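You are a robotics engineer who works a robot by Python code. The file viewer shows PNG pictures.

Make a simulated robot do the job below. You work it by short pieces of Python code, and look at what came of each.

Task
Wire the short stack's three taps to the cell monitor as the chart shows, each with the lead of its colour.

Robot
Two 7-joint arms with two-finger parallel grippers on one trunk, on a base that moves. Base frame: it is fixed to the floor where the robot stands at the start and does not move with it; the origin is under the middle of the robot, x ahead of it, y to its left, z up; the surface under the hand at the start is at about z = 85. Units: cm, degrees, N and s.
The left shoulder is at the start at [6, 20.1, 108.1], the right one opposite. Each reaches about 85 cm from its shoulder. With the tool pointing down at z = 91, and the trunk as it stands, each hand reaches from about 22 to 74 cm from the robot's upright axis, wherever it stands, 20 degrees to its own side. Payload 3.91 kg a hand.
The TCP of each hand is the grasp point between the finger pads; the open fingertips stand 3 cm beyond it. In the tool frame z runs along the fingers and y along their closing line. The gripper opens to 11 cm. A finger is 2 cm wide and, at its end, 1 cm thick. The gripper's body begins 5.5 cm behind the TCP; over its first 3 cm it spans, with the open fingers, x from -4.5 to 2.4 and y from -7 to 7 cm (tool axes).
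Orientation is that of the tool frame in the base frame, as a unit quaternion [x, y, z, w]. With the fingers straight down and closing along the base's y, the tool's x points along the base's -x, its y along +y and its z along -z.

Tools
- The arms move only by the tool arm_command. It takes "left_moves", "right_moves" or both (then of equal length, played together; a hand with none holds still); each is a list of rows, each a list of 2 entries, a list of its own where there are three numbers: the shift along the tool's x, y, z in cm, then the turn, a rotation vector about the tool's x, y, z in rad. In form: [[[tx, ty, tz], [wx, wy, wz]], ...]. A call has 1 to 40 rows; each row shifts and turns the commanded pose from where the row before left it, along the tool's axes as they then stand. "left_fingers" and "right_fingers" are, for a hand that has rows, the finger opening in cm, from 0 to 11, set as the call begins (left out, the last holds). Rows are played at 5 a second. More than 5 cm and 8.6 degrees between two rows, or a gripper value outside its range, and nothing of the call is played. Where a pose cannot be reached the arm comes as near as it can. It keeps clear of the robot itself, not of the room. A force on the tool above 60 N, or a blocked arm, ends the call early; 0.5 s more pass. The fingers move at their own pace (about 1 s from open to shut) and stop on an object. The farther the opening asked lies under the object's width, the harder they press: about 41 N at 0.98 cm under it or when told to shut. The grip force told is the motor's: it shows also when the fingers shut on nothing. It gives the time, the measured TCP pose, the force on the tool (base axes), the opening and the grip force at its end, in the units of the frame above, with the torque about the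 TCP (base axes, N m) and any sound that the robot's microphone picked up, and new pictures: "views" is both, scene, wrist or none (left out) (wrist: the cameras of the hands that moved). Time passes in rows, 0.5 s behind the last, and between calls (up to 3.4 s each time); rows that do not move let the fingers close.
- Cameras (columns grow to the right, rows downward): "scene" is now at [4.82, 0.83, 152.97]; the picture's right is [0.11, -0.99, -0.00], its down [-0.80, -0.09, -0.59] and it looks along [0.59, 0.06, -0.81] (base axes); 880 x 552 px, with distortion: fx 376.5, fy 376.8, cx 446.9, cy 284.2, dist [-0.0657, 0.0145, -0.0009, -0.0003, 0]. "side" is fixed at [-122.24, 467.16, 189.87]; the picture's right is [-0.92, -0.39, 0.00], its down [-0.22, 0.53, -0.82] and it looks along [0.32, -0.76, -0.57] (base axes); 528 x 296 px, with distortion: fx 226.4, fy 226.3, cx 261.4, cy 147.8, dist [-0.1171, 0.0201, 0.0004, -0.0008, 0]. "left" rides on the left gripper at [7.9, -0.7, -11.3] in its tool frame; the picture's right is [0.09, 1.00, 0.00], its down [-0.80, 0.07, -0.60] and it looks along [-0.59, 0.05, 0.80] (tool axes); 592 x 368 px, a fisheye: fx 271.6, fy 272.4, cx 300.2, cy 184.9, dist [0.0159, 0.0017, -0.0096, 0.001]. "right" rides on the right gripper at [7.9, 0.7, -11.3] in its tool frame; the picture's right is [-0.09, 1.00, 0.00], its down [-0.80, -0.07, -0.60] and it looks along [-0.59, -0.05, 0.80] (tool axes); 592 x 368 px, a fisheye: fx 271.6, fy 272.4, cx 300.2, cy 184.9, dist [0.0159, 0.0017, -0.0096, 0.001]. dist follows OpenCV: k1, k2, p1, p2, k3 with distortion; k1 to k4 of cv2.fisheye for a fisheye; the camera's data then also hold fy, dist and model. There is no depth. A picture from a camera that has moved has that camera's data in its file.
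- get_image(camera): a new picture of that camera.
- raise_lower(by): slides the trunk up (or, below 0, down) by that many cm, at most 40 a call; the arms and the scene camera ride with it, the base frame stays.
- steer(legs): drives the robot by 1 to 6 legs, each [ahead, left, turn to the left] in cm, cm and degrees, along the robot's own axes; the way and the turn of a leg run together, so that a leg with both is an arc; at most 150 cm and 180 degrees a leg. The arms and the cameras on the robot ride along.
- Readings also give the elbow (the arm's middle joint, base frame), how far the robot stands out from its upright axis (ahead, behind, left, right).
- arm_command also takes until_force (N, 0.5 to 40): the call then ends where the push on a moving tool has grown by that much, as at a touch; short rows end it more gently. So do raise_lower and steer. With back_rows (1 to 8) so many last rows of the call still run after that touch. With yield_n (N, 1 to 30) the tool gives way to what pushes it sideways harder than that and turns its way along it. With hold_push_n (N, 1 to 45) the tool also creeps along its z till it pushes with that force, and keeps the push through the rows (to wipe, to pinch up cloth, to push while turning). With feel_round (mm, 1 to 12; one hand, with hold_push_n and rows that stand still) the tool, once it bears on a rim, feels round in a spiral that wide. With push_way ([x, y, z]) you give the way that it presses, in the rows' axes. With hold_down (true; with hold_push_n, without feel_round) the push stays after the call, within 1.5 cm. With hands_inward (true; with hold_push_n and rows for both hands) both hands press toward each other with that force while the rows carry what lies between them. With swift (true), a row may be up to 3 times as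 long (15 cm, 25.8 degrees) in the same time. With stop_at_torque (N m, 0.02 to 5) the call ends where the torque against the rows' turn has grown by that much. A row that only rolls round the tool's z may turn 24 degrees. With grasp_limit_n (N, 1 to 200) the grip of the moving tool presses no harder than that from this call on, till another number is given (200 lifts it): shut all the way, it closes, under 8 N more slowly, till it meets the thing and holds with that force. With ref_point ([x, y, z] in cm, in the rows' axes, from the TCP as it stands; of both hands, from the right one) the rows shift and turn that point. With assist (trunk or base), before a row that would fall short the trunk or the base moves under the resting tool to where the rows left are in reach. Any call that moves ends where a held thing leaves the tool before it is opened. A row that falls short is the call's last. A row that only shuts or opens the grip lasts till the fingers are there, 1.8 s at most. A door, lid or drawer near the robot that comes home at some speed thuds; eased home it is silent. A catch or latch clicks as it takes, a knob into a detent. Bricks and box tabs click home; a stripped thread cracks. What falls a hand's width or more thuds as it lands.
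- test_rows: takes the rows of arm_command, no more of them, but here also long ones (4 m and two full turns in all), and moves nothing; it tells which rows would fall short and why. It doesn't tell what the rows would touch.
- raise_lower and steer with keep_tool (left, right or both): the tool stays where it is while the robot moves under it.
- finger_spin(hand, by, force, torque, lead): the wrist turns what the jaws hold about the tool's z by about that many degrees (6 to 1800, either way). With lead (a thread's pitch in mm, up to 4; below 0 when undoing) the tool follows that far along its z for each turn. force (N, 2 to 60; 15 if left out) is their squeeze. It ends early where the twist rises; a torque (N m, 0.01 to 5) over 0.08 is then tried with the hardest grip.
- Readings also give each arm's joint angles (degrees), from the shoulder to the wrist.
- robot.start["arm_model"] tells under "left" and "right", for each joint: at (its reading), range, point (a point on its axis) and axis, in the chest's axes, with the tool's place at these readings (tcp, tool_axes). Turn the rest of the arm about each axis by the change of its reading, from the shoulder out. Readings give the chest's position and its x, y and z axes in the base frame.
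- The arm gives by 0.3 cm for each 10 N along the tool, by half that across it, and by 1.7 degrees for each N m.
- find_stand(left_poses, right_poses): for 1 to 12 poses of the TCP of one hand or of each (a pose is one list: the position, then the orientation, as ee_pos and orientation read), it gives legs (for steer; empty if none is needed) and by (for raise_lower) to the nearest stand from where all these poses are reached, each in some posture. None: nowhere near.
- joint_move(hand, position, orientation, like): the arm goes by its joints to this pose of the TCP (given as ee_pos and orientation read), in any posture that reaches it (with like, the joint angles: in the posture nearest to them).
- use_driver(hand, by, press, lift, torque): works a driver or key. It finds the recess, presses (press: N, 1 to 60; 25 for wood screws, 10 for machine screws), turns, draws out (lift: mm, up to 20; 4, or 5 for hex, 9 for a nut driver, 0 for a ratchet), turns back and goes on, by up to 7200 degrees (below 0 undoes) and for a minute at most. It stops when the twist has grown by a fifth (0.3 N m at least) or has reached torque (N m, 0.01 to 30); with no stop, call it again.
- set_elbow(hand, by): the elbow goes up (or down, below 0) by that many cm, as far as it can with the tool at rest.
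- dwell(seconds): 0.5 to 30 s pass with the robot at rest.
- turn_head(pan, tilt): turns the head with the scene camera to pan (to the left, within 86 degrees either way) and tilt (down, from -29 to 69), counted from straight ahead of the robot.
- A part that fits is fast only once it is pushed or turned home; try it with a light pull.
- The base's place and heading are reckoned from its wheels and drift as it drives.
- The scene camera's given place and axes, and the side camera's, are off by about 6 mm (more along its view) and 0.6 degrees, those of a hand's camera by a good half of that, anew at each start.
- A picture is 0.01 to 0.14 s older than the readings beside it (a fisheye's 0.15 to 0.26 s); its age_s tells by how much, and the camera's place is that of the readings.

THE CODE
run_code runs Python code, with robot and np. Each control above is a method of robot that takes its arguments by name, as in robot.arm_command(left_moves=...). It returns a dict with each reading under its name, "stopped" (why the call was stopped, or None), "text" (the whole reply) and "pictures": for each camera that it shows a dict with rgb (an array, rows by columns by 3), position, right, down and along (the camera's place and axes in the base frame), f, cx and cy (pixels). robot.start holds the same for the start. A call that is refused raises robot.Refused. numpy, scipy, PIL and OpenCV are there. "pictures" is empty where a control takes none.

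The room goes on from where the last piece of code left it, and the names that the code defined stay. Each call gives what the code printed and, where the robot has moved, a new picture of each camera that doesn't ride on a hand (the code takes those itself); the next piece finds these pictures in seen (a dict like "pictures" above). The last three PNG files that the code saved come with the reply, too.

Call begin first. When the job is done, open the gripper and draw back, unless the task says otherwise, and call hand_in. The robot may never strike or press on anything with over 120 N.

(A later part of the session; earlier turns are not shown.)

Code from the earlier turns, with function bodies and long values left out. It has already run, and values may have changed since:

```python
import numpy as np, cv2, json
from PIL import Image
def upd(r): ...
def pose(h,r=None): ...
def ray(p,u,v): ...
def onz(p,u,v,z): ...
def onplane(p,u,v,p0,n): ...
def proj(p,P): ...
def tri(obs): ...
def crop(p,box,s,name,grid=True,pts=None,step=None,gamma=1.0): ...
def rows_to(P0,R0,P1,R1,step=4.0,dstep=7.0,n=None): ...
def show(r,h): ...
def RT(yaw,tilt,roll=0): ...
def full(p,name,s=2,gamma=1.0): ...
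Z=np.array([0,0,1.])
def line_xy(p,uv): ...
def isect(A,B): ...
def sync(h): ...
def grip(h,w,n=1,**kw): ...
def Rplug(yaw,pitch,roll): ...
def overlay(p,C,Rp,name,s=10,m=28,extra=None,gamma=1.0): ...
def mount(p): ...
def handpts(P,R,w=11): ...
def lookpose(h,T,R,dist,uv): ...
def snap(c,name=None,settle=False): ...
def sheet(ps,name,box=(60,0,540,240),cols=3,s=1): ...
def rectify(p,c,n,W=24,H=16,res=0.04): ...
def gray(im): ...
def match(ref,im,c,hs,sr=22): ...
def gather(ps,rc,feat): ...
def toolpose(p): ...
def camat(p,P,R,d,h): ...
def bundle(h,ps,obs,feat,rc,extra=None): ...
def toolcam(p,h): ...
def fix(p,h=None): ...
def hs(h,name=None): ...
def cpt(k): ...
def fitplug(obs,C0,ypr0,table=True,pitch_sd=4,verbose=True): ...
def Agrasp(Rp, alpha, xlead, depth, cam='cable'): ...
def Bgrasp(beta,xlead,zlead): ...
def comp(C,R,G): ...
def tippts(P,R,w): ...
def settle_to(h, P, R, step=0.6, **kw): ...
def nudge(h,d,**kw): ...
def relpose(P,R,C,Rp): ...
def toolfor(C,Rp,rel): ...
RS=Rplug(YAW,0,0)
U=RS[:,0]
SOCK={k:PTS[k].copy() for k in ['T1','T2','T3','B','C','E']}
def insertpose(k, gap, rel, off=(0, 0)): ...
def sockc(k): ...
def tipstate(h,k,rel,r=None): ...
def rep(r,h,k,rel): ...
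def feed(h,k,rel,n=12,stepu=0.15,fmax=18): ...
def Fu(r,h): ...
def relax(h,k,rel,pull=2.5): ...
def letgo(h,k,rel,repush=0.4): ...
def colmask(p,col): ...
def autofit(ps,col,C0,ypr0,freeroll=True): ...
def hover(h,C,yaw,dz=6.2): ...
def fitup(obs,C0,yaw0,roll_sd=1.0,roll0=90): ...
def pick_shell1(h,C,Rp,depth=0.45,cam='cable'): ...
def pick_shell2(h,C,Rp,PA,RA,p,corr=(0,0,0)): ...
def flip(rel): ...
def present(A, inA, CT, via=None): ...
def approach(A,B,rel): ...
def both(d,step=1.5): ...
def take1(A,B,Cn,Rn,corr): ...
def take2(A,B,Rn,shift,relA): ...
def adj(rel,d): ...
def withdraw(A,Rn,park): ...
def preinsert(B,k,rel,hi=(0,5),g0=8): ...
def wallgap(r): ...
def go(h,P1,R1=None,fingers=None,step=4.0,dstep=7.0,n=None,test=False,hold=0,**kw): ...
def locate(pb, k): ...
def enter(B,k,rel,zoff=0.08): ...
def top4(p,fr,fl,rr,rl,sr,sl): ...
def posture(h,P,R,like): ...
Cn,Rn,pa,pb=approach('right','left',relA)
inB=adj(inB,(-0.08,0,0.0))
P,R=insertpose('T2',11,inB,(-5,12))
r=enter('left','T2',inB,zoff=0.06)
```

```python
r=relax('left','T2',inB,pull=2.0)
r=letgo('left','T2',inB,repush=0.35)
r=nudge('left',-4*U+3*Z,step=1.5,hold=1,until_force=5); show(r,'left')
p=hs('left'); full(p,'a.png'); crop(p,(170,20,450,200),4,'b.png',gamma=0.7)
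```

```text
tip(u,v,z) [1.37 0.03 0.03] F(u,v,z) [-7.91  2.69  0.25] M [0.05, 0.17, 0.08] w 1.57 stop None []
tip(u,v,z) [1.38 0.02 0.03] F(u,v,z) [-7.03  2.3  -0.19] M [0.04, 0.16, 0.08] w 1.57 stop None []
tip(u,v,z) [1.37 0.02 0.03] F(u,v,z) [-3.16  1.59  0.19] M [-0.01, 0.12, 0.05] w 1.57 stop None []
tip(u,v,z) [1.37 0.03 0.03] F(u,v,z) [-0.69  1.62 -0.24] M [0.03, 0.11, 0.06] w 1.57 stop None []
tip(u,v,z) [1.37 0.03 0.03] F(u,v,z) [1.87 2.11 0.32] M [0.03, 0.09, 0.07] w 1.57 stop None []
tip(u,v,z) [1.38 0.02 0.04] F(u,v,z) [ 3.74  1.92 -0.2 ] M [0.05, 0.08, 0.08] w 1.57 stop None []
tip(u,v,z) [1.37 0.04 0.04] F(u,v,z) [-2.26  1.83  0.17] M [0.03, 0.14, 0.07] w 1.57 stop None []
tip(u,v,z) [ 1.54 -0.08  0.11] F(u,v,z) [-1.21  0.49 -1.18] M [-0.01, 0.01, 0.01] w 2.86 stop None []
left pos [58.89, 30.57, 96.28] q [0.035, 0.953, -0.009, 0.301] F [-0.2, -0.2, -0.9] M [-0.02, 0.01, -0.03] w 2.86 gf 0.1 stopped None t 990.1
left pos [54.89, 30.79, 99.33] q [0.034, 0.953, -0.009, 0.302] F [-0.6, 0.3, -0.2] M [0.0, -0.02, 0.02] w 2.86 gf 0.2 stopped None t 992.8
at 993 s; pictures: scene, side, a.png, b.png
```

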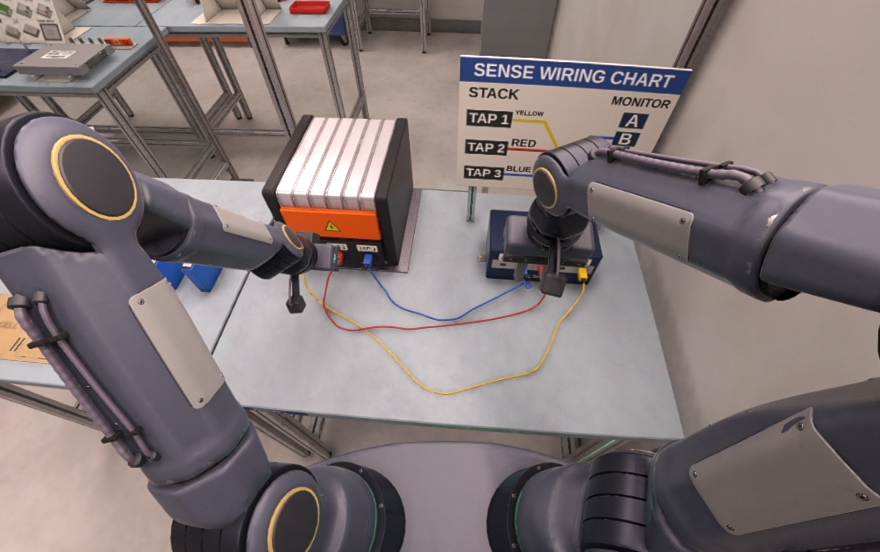

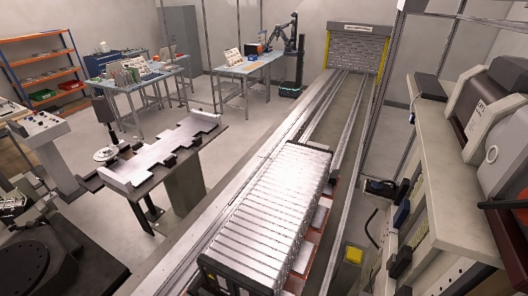

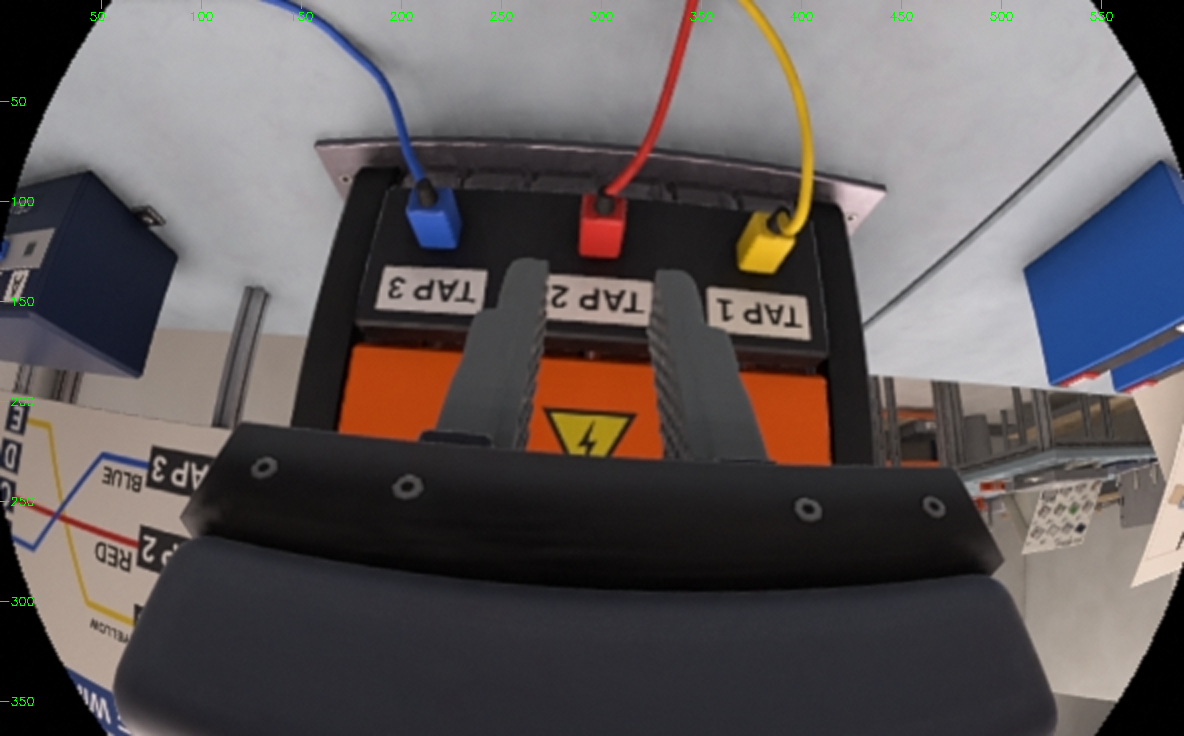

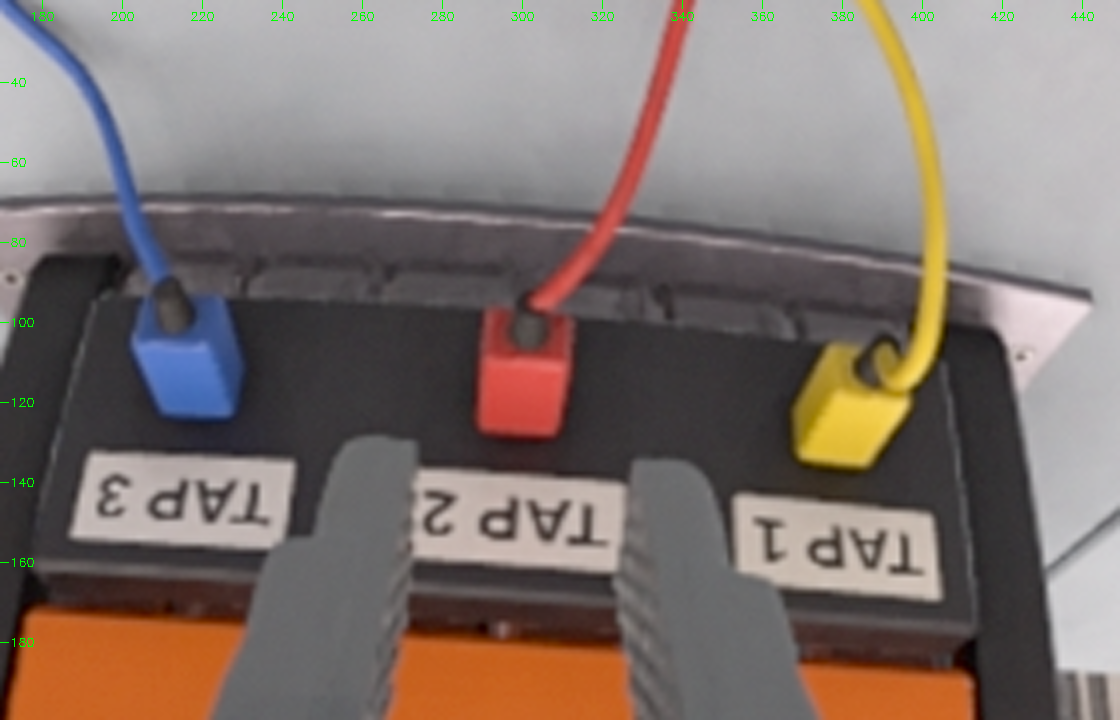

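```python
sync('left'); sync('right')
r=go('left',[54,31,104],RT(-4,0),step=1.5,fingers=7,hold=1,until_force=6); show(r,'left')
pl=hs('left')
r=go('right',[50,-17,104],RT(-4,0),step=1.5,fingers=7,hold=1); show(r,'right'); print(r['right_elbow'],wallgap(r))
pr=hs('right')
ims=[]
for p_,ks,dep in [(pl,['T3','T2','T1'],1.3),(pr,['E','C','B'],1.0)]:
    row=[]
    for k in ks:
        overlay(p_,SOCK[k]-(2.6-dep)*U,RS,'t.png',m=14,s=8,gamma=0.7)
        row.append(cv2.resize(np.array(Image.open('t.png')),(400,480)))
    ims.append(np.hstack(row))
Image.fromarray(np.vstack(ims)).save('t.png'); full(pl,'a.png'); full(pr,'b.png')
```

```text
left pos [53.97, 31.22, 103.96] q [0.036, 0.999, -0.001, -0.002] F [0.4, -0.4, 0.0] M [-0.01, -0.04, 0.02] w 6.98 gf 0.1 stopped None t 996.4
right pos [50.0, -17.03, 103.97] q [0.035, 0.999, -0.002, 0.0] F [-0.9, -0.3, -0.4] M [0.02, 0.01, 0.02] w 6.99 gf 0.1 stopped None t 1001.7
[25.36, -15.17, 143.8] 21.450000000000003
at 1002 s; pictures: scene, side, t.png, a.png, b.png
```

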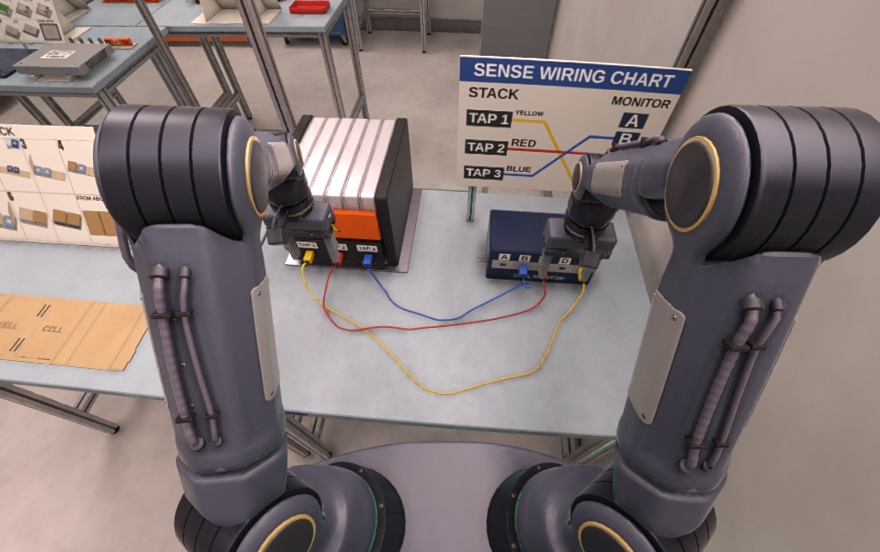

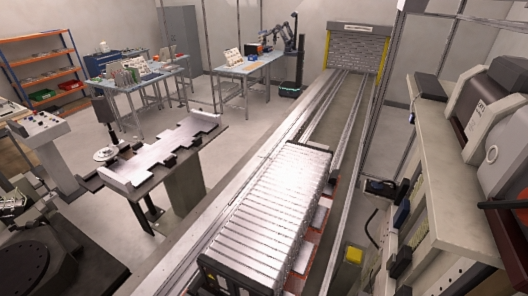

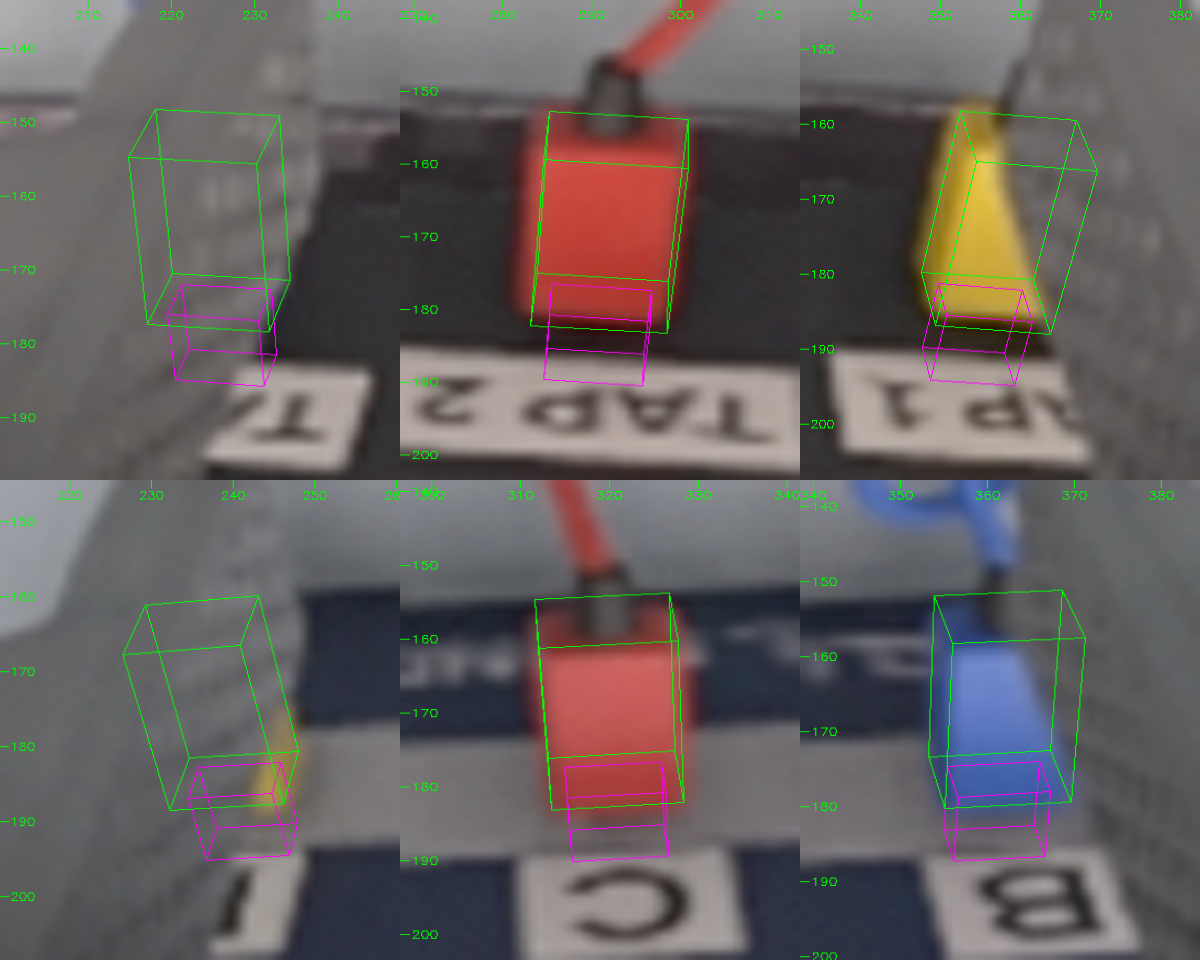

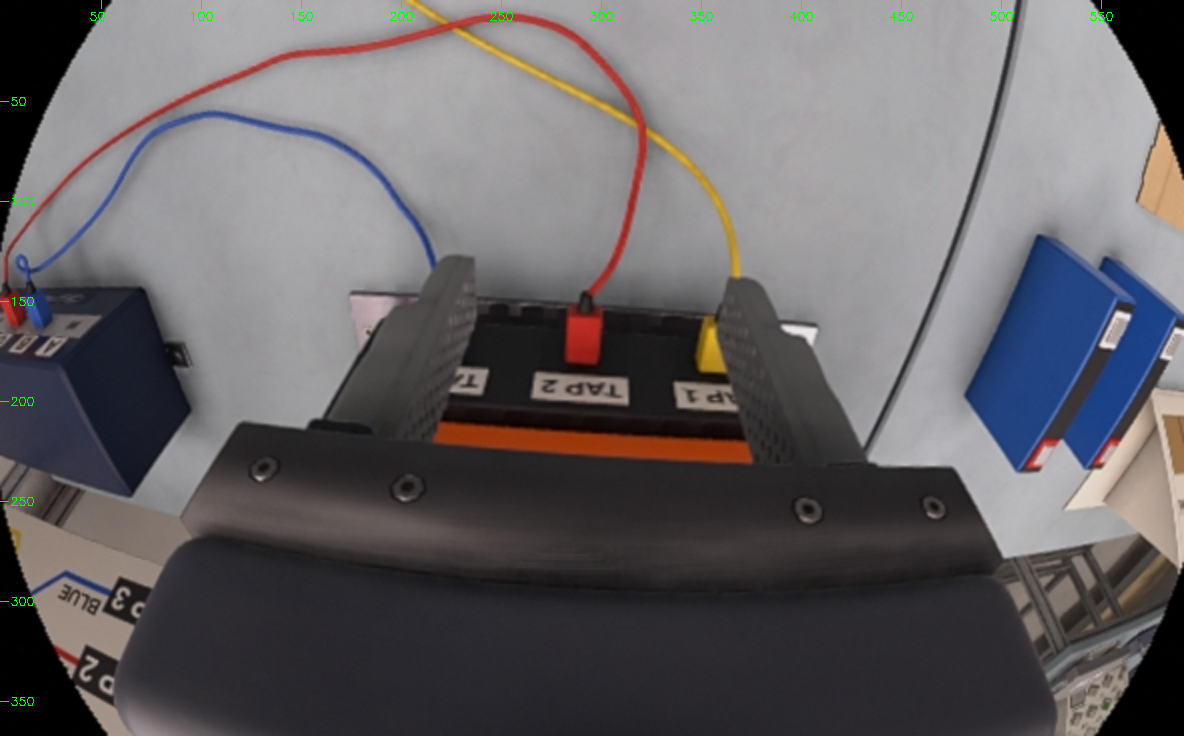

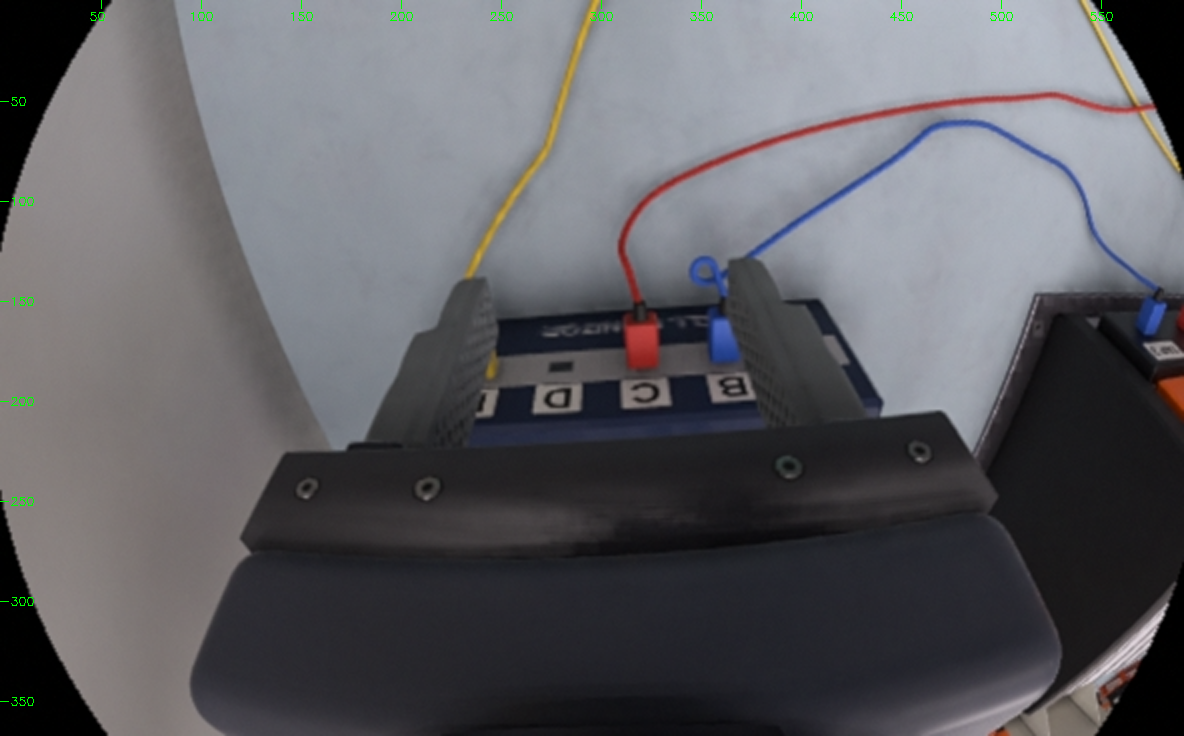

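```python
grip('left',11,n=3); grip('right',11,n=3)
pl=hs('left'); pr=hs('right')
ims=[]
for p_,ks,dep in [(pl,['T3','T2','T1'],1.15),(pr,['E','C','B'],1.1)]:
    row=[]
    for k in ks:
        overlay(p_,SOCK[k]-(2.6-dep)*U,RS,'t.png',m=14,s=8,gamma=0.7)
        row.append(cv2.resize(np.array(Image.open('t.png')),(400,480)))
    ims.append(np.hstack(row))
Image.fromarray(np.vstack(ims)).save('t.png')
r=go('left',[38,40,113],RT(-4,5),step=2.5,hold=1); show(r,'left')
r=go('right',[36,-16,112],RT(-4,5),step=2.5,hold=1); show(r,'right'); print(r['right_elbow'],wallgap(r))
r=upd(robot.dwell(seconds=3)); print(r['text'][-600:])
ps=snap('scene'); crop(ps,(250,40,710,410),2,'a.png',grid=False)
```

```text
left pos [38.2, 40.09, 113.05] q [0.039, 0.998, -0.001, 0.043] F [0.1, 0.2, -0.2] M [0.02, 0.03, 0.0] w 10.97 gf 0.1 stopped None t 1008.4
right pos [36.19, -15.91, 112.07] q [0.036, 0.998, -0.003, 0.046] F [-0.4, -0.5, -0.2] M [0.0, 0.01, 0.02] w 11.0 gf 0.0 stopped None t 1011.8
[8.83, -26.97, 146.28] 12.25
2, 112.07]
right_orientation: [0.035, 0.998, -0.003, 0.044]
right_contact_force: [-0.9, -0.9, -0.1]
right_mean force: [-0.01, 0.07, 0.09]
right_moment: [0.04, 0.04, 0.02]
right_grip_width: 11.0
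right_grip_force: 0.1
right_joint angles: [-63.0, -0.8, -50.5, 122.8, -25.6, 59.6, 29.4]
right_elbow: [8.5, -27.31, 146.0]
trunk travel left (down, up): [-59.0, 0.0]
robot x, y, heading: [2.8, 5.15, 0.1]
stands out: [39.8, 28.7, 42.0, 38.9]
chest position: [2.85, 4.94, 114.47]
chest axes: [[1.0, 0.0052, -0.0009], [-0.0052, 1.0, -0.0002], [0.0009, 0.0002, 1.0]]
head pan, tilt: [0.0, 55.1]
stops so far: 1
at 1015 s; pictures: scene, side, t.png, a.png
```

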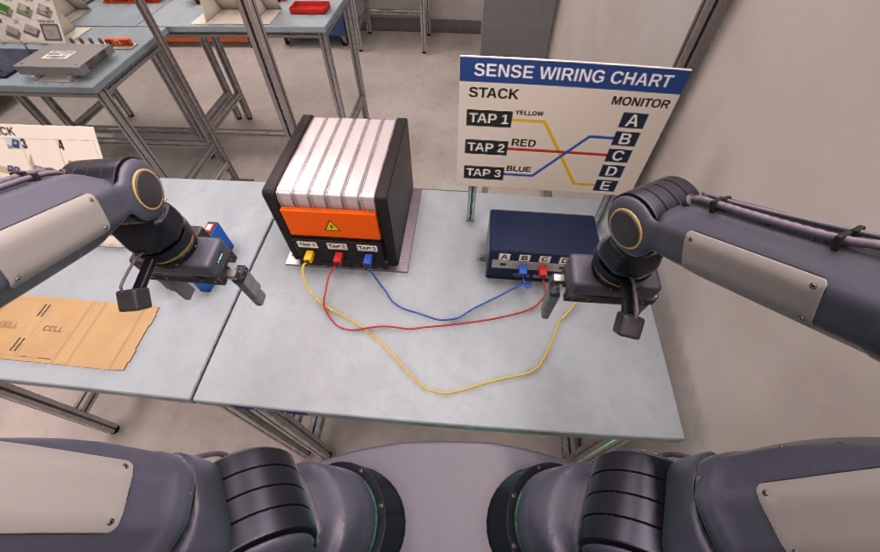

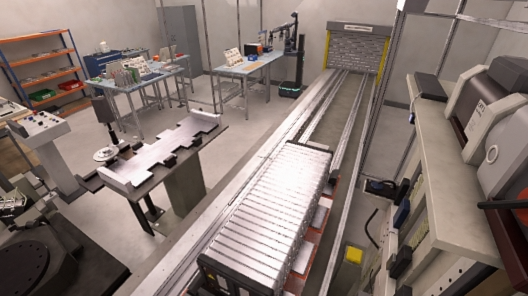

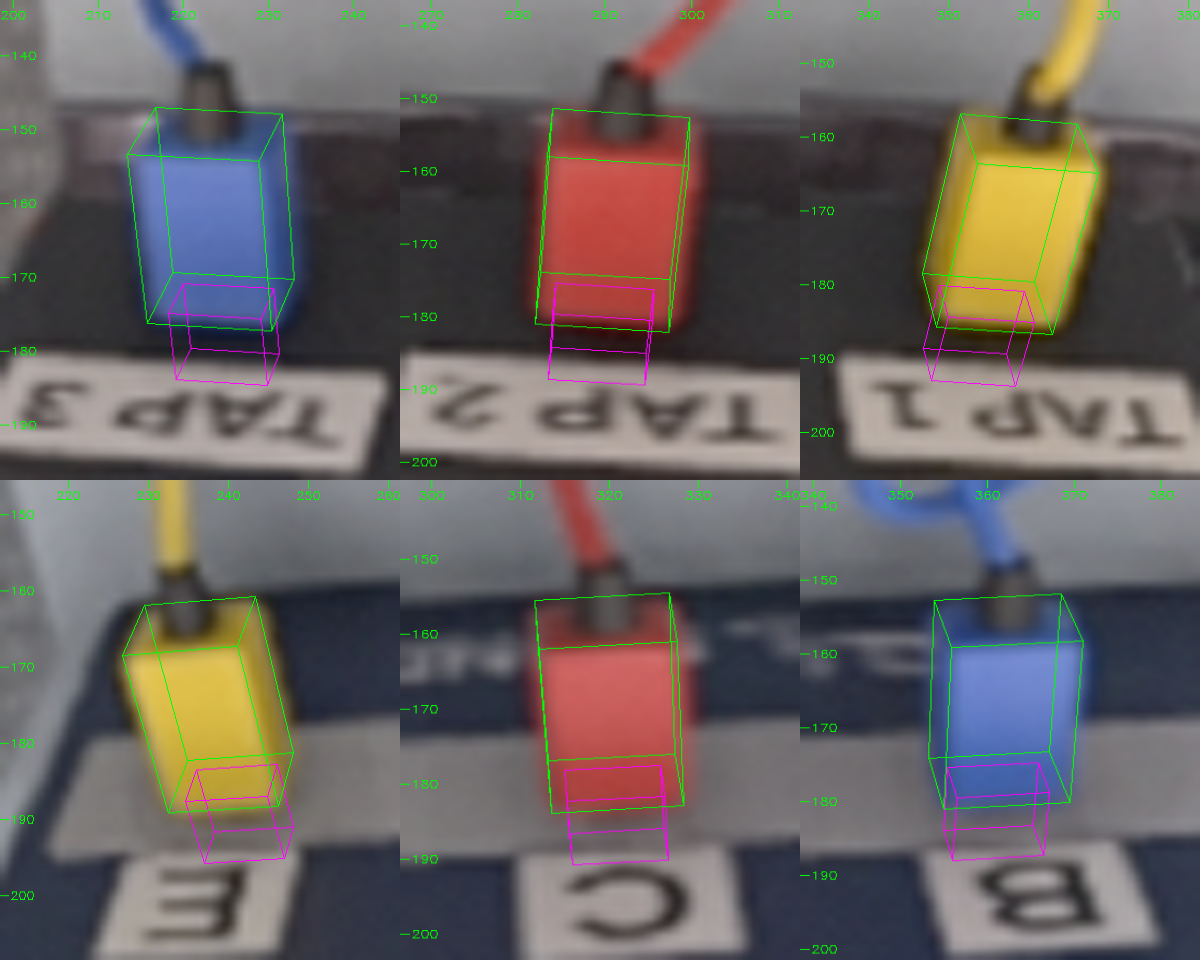

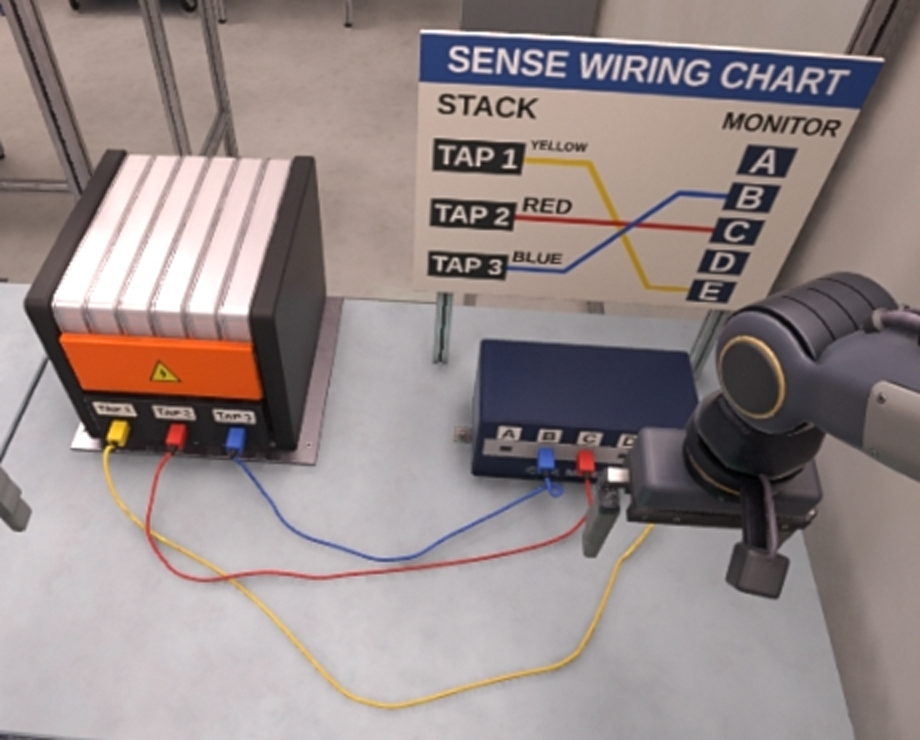

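Request:
hand_in()

```text
Handed in.
```

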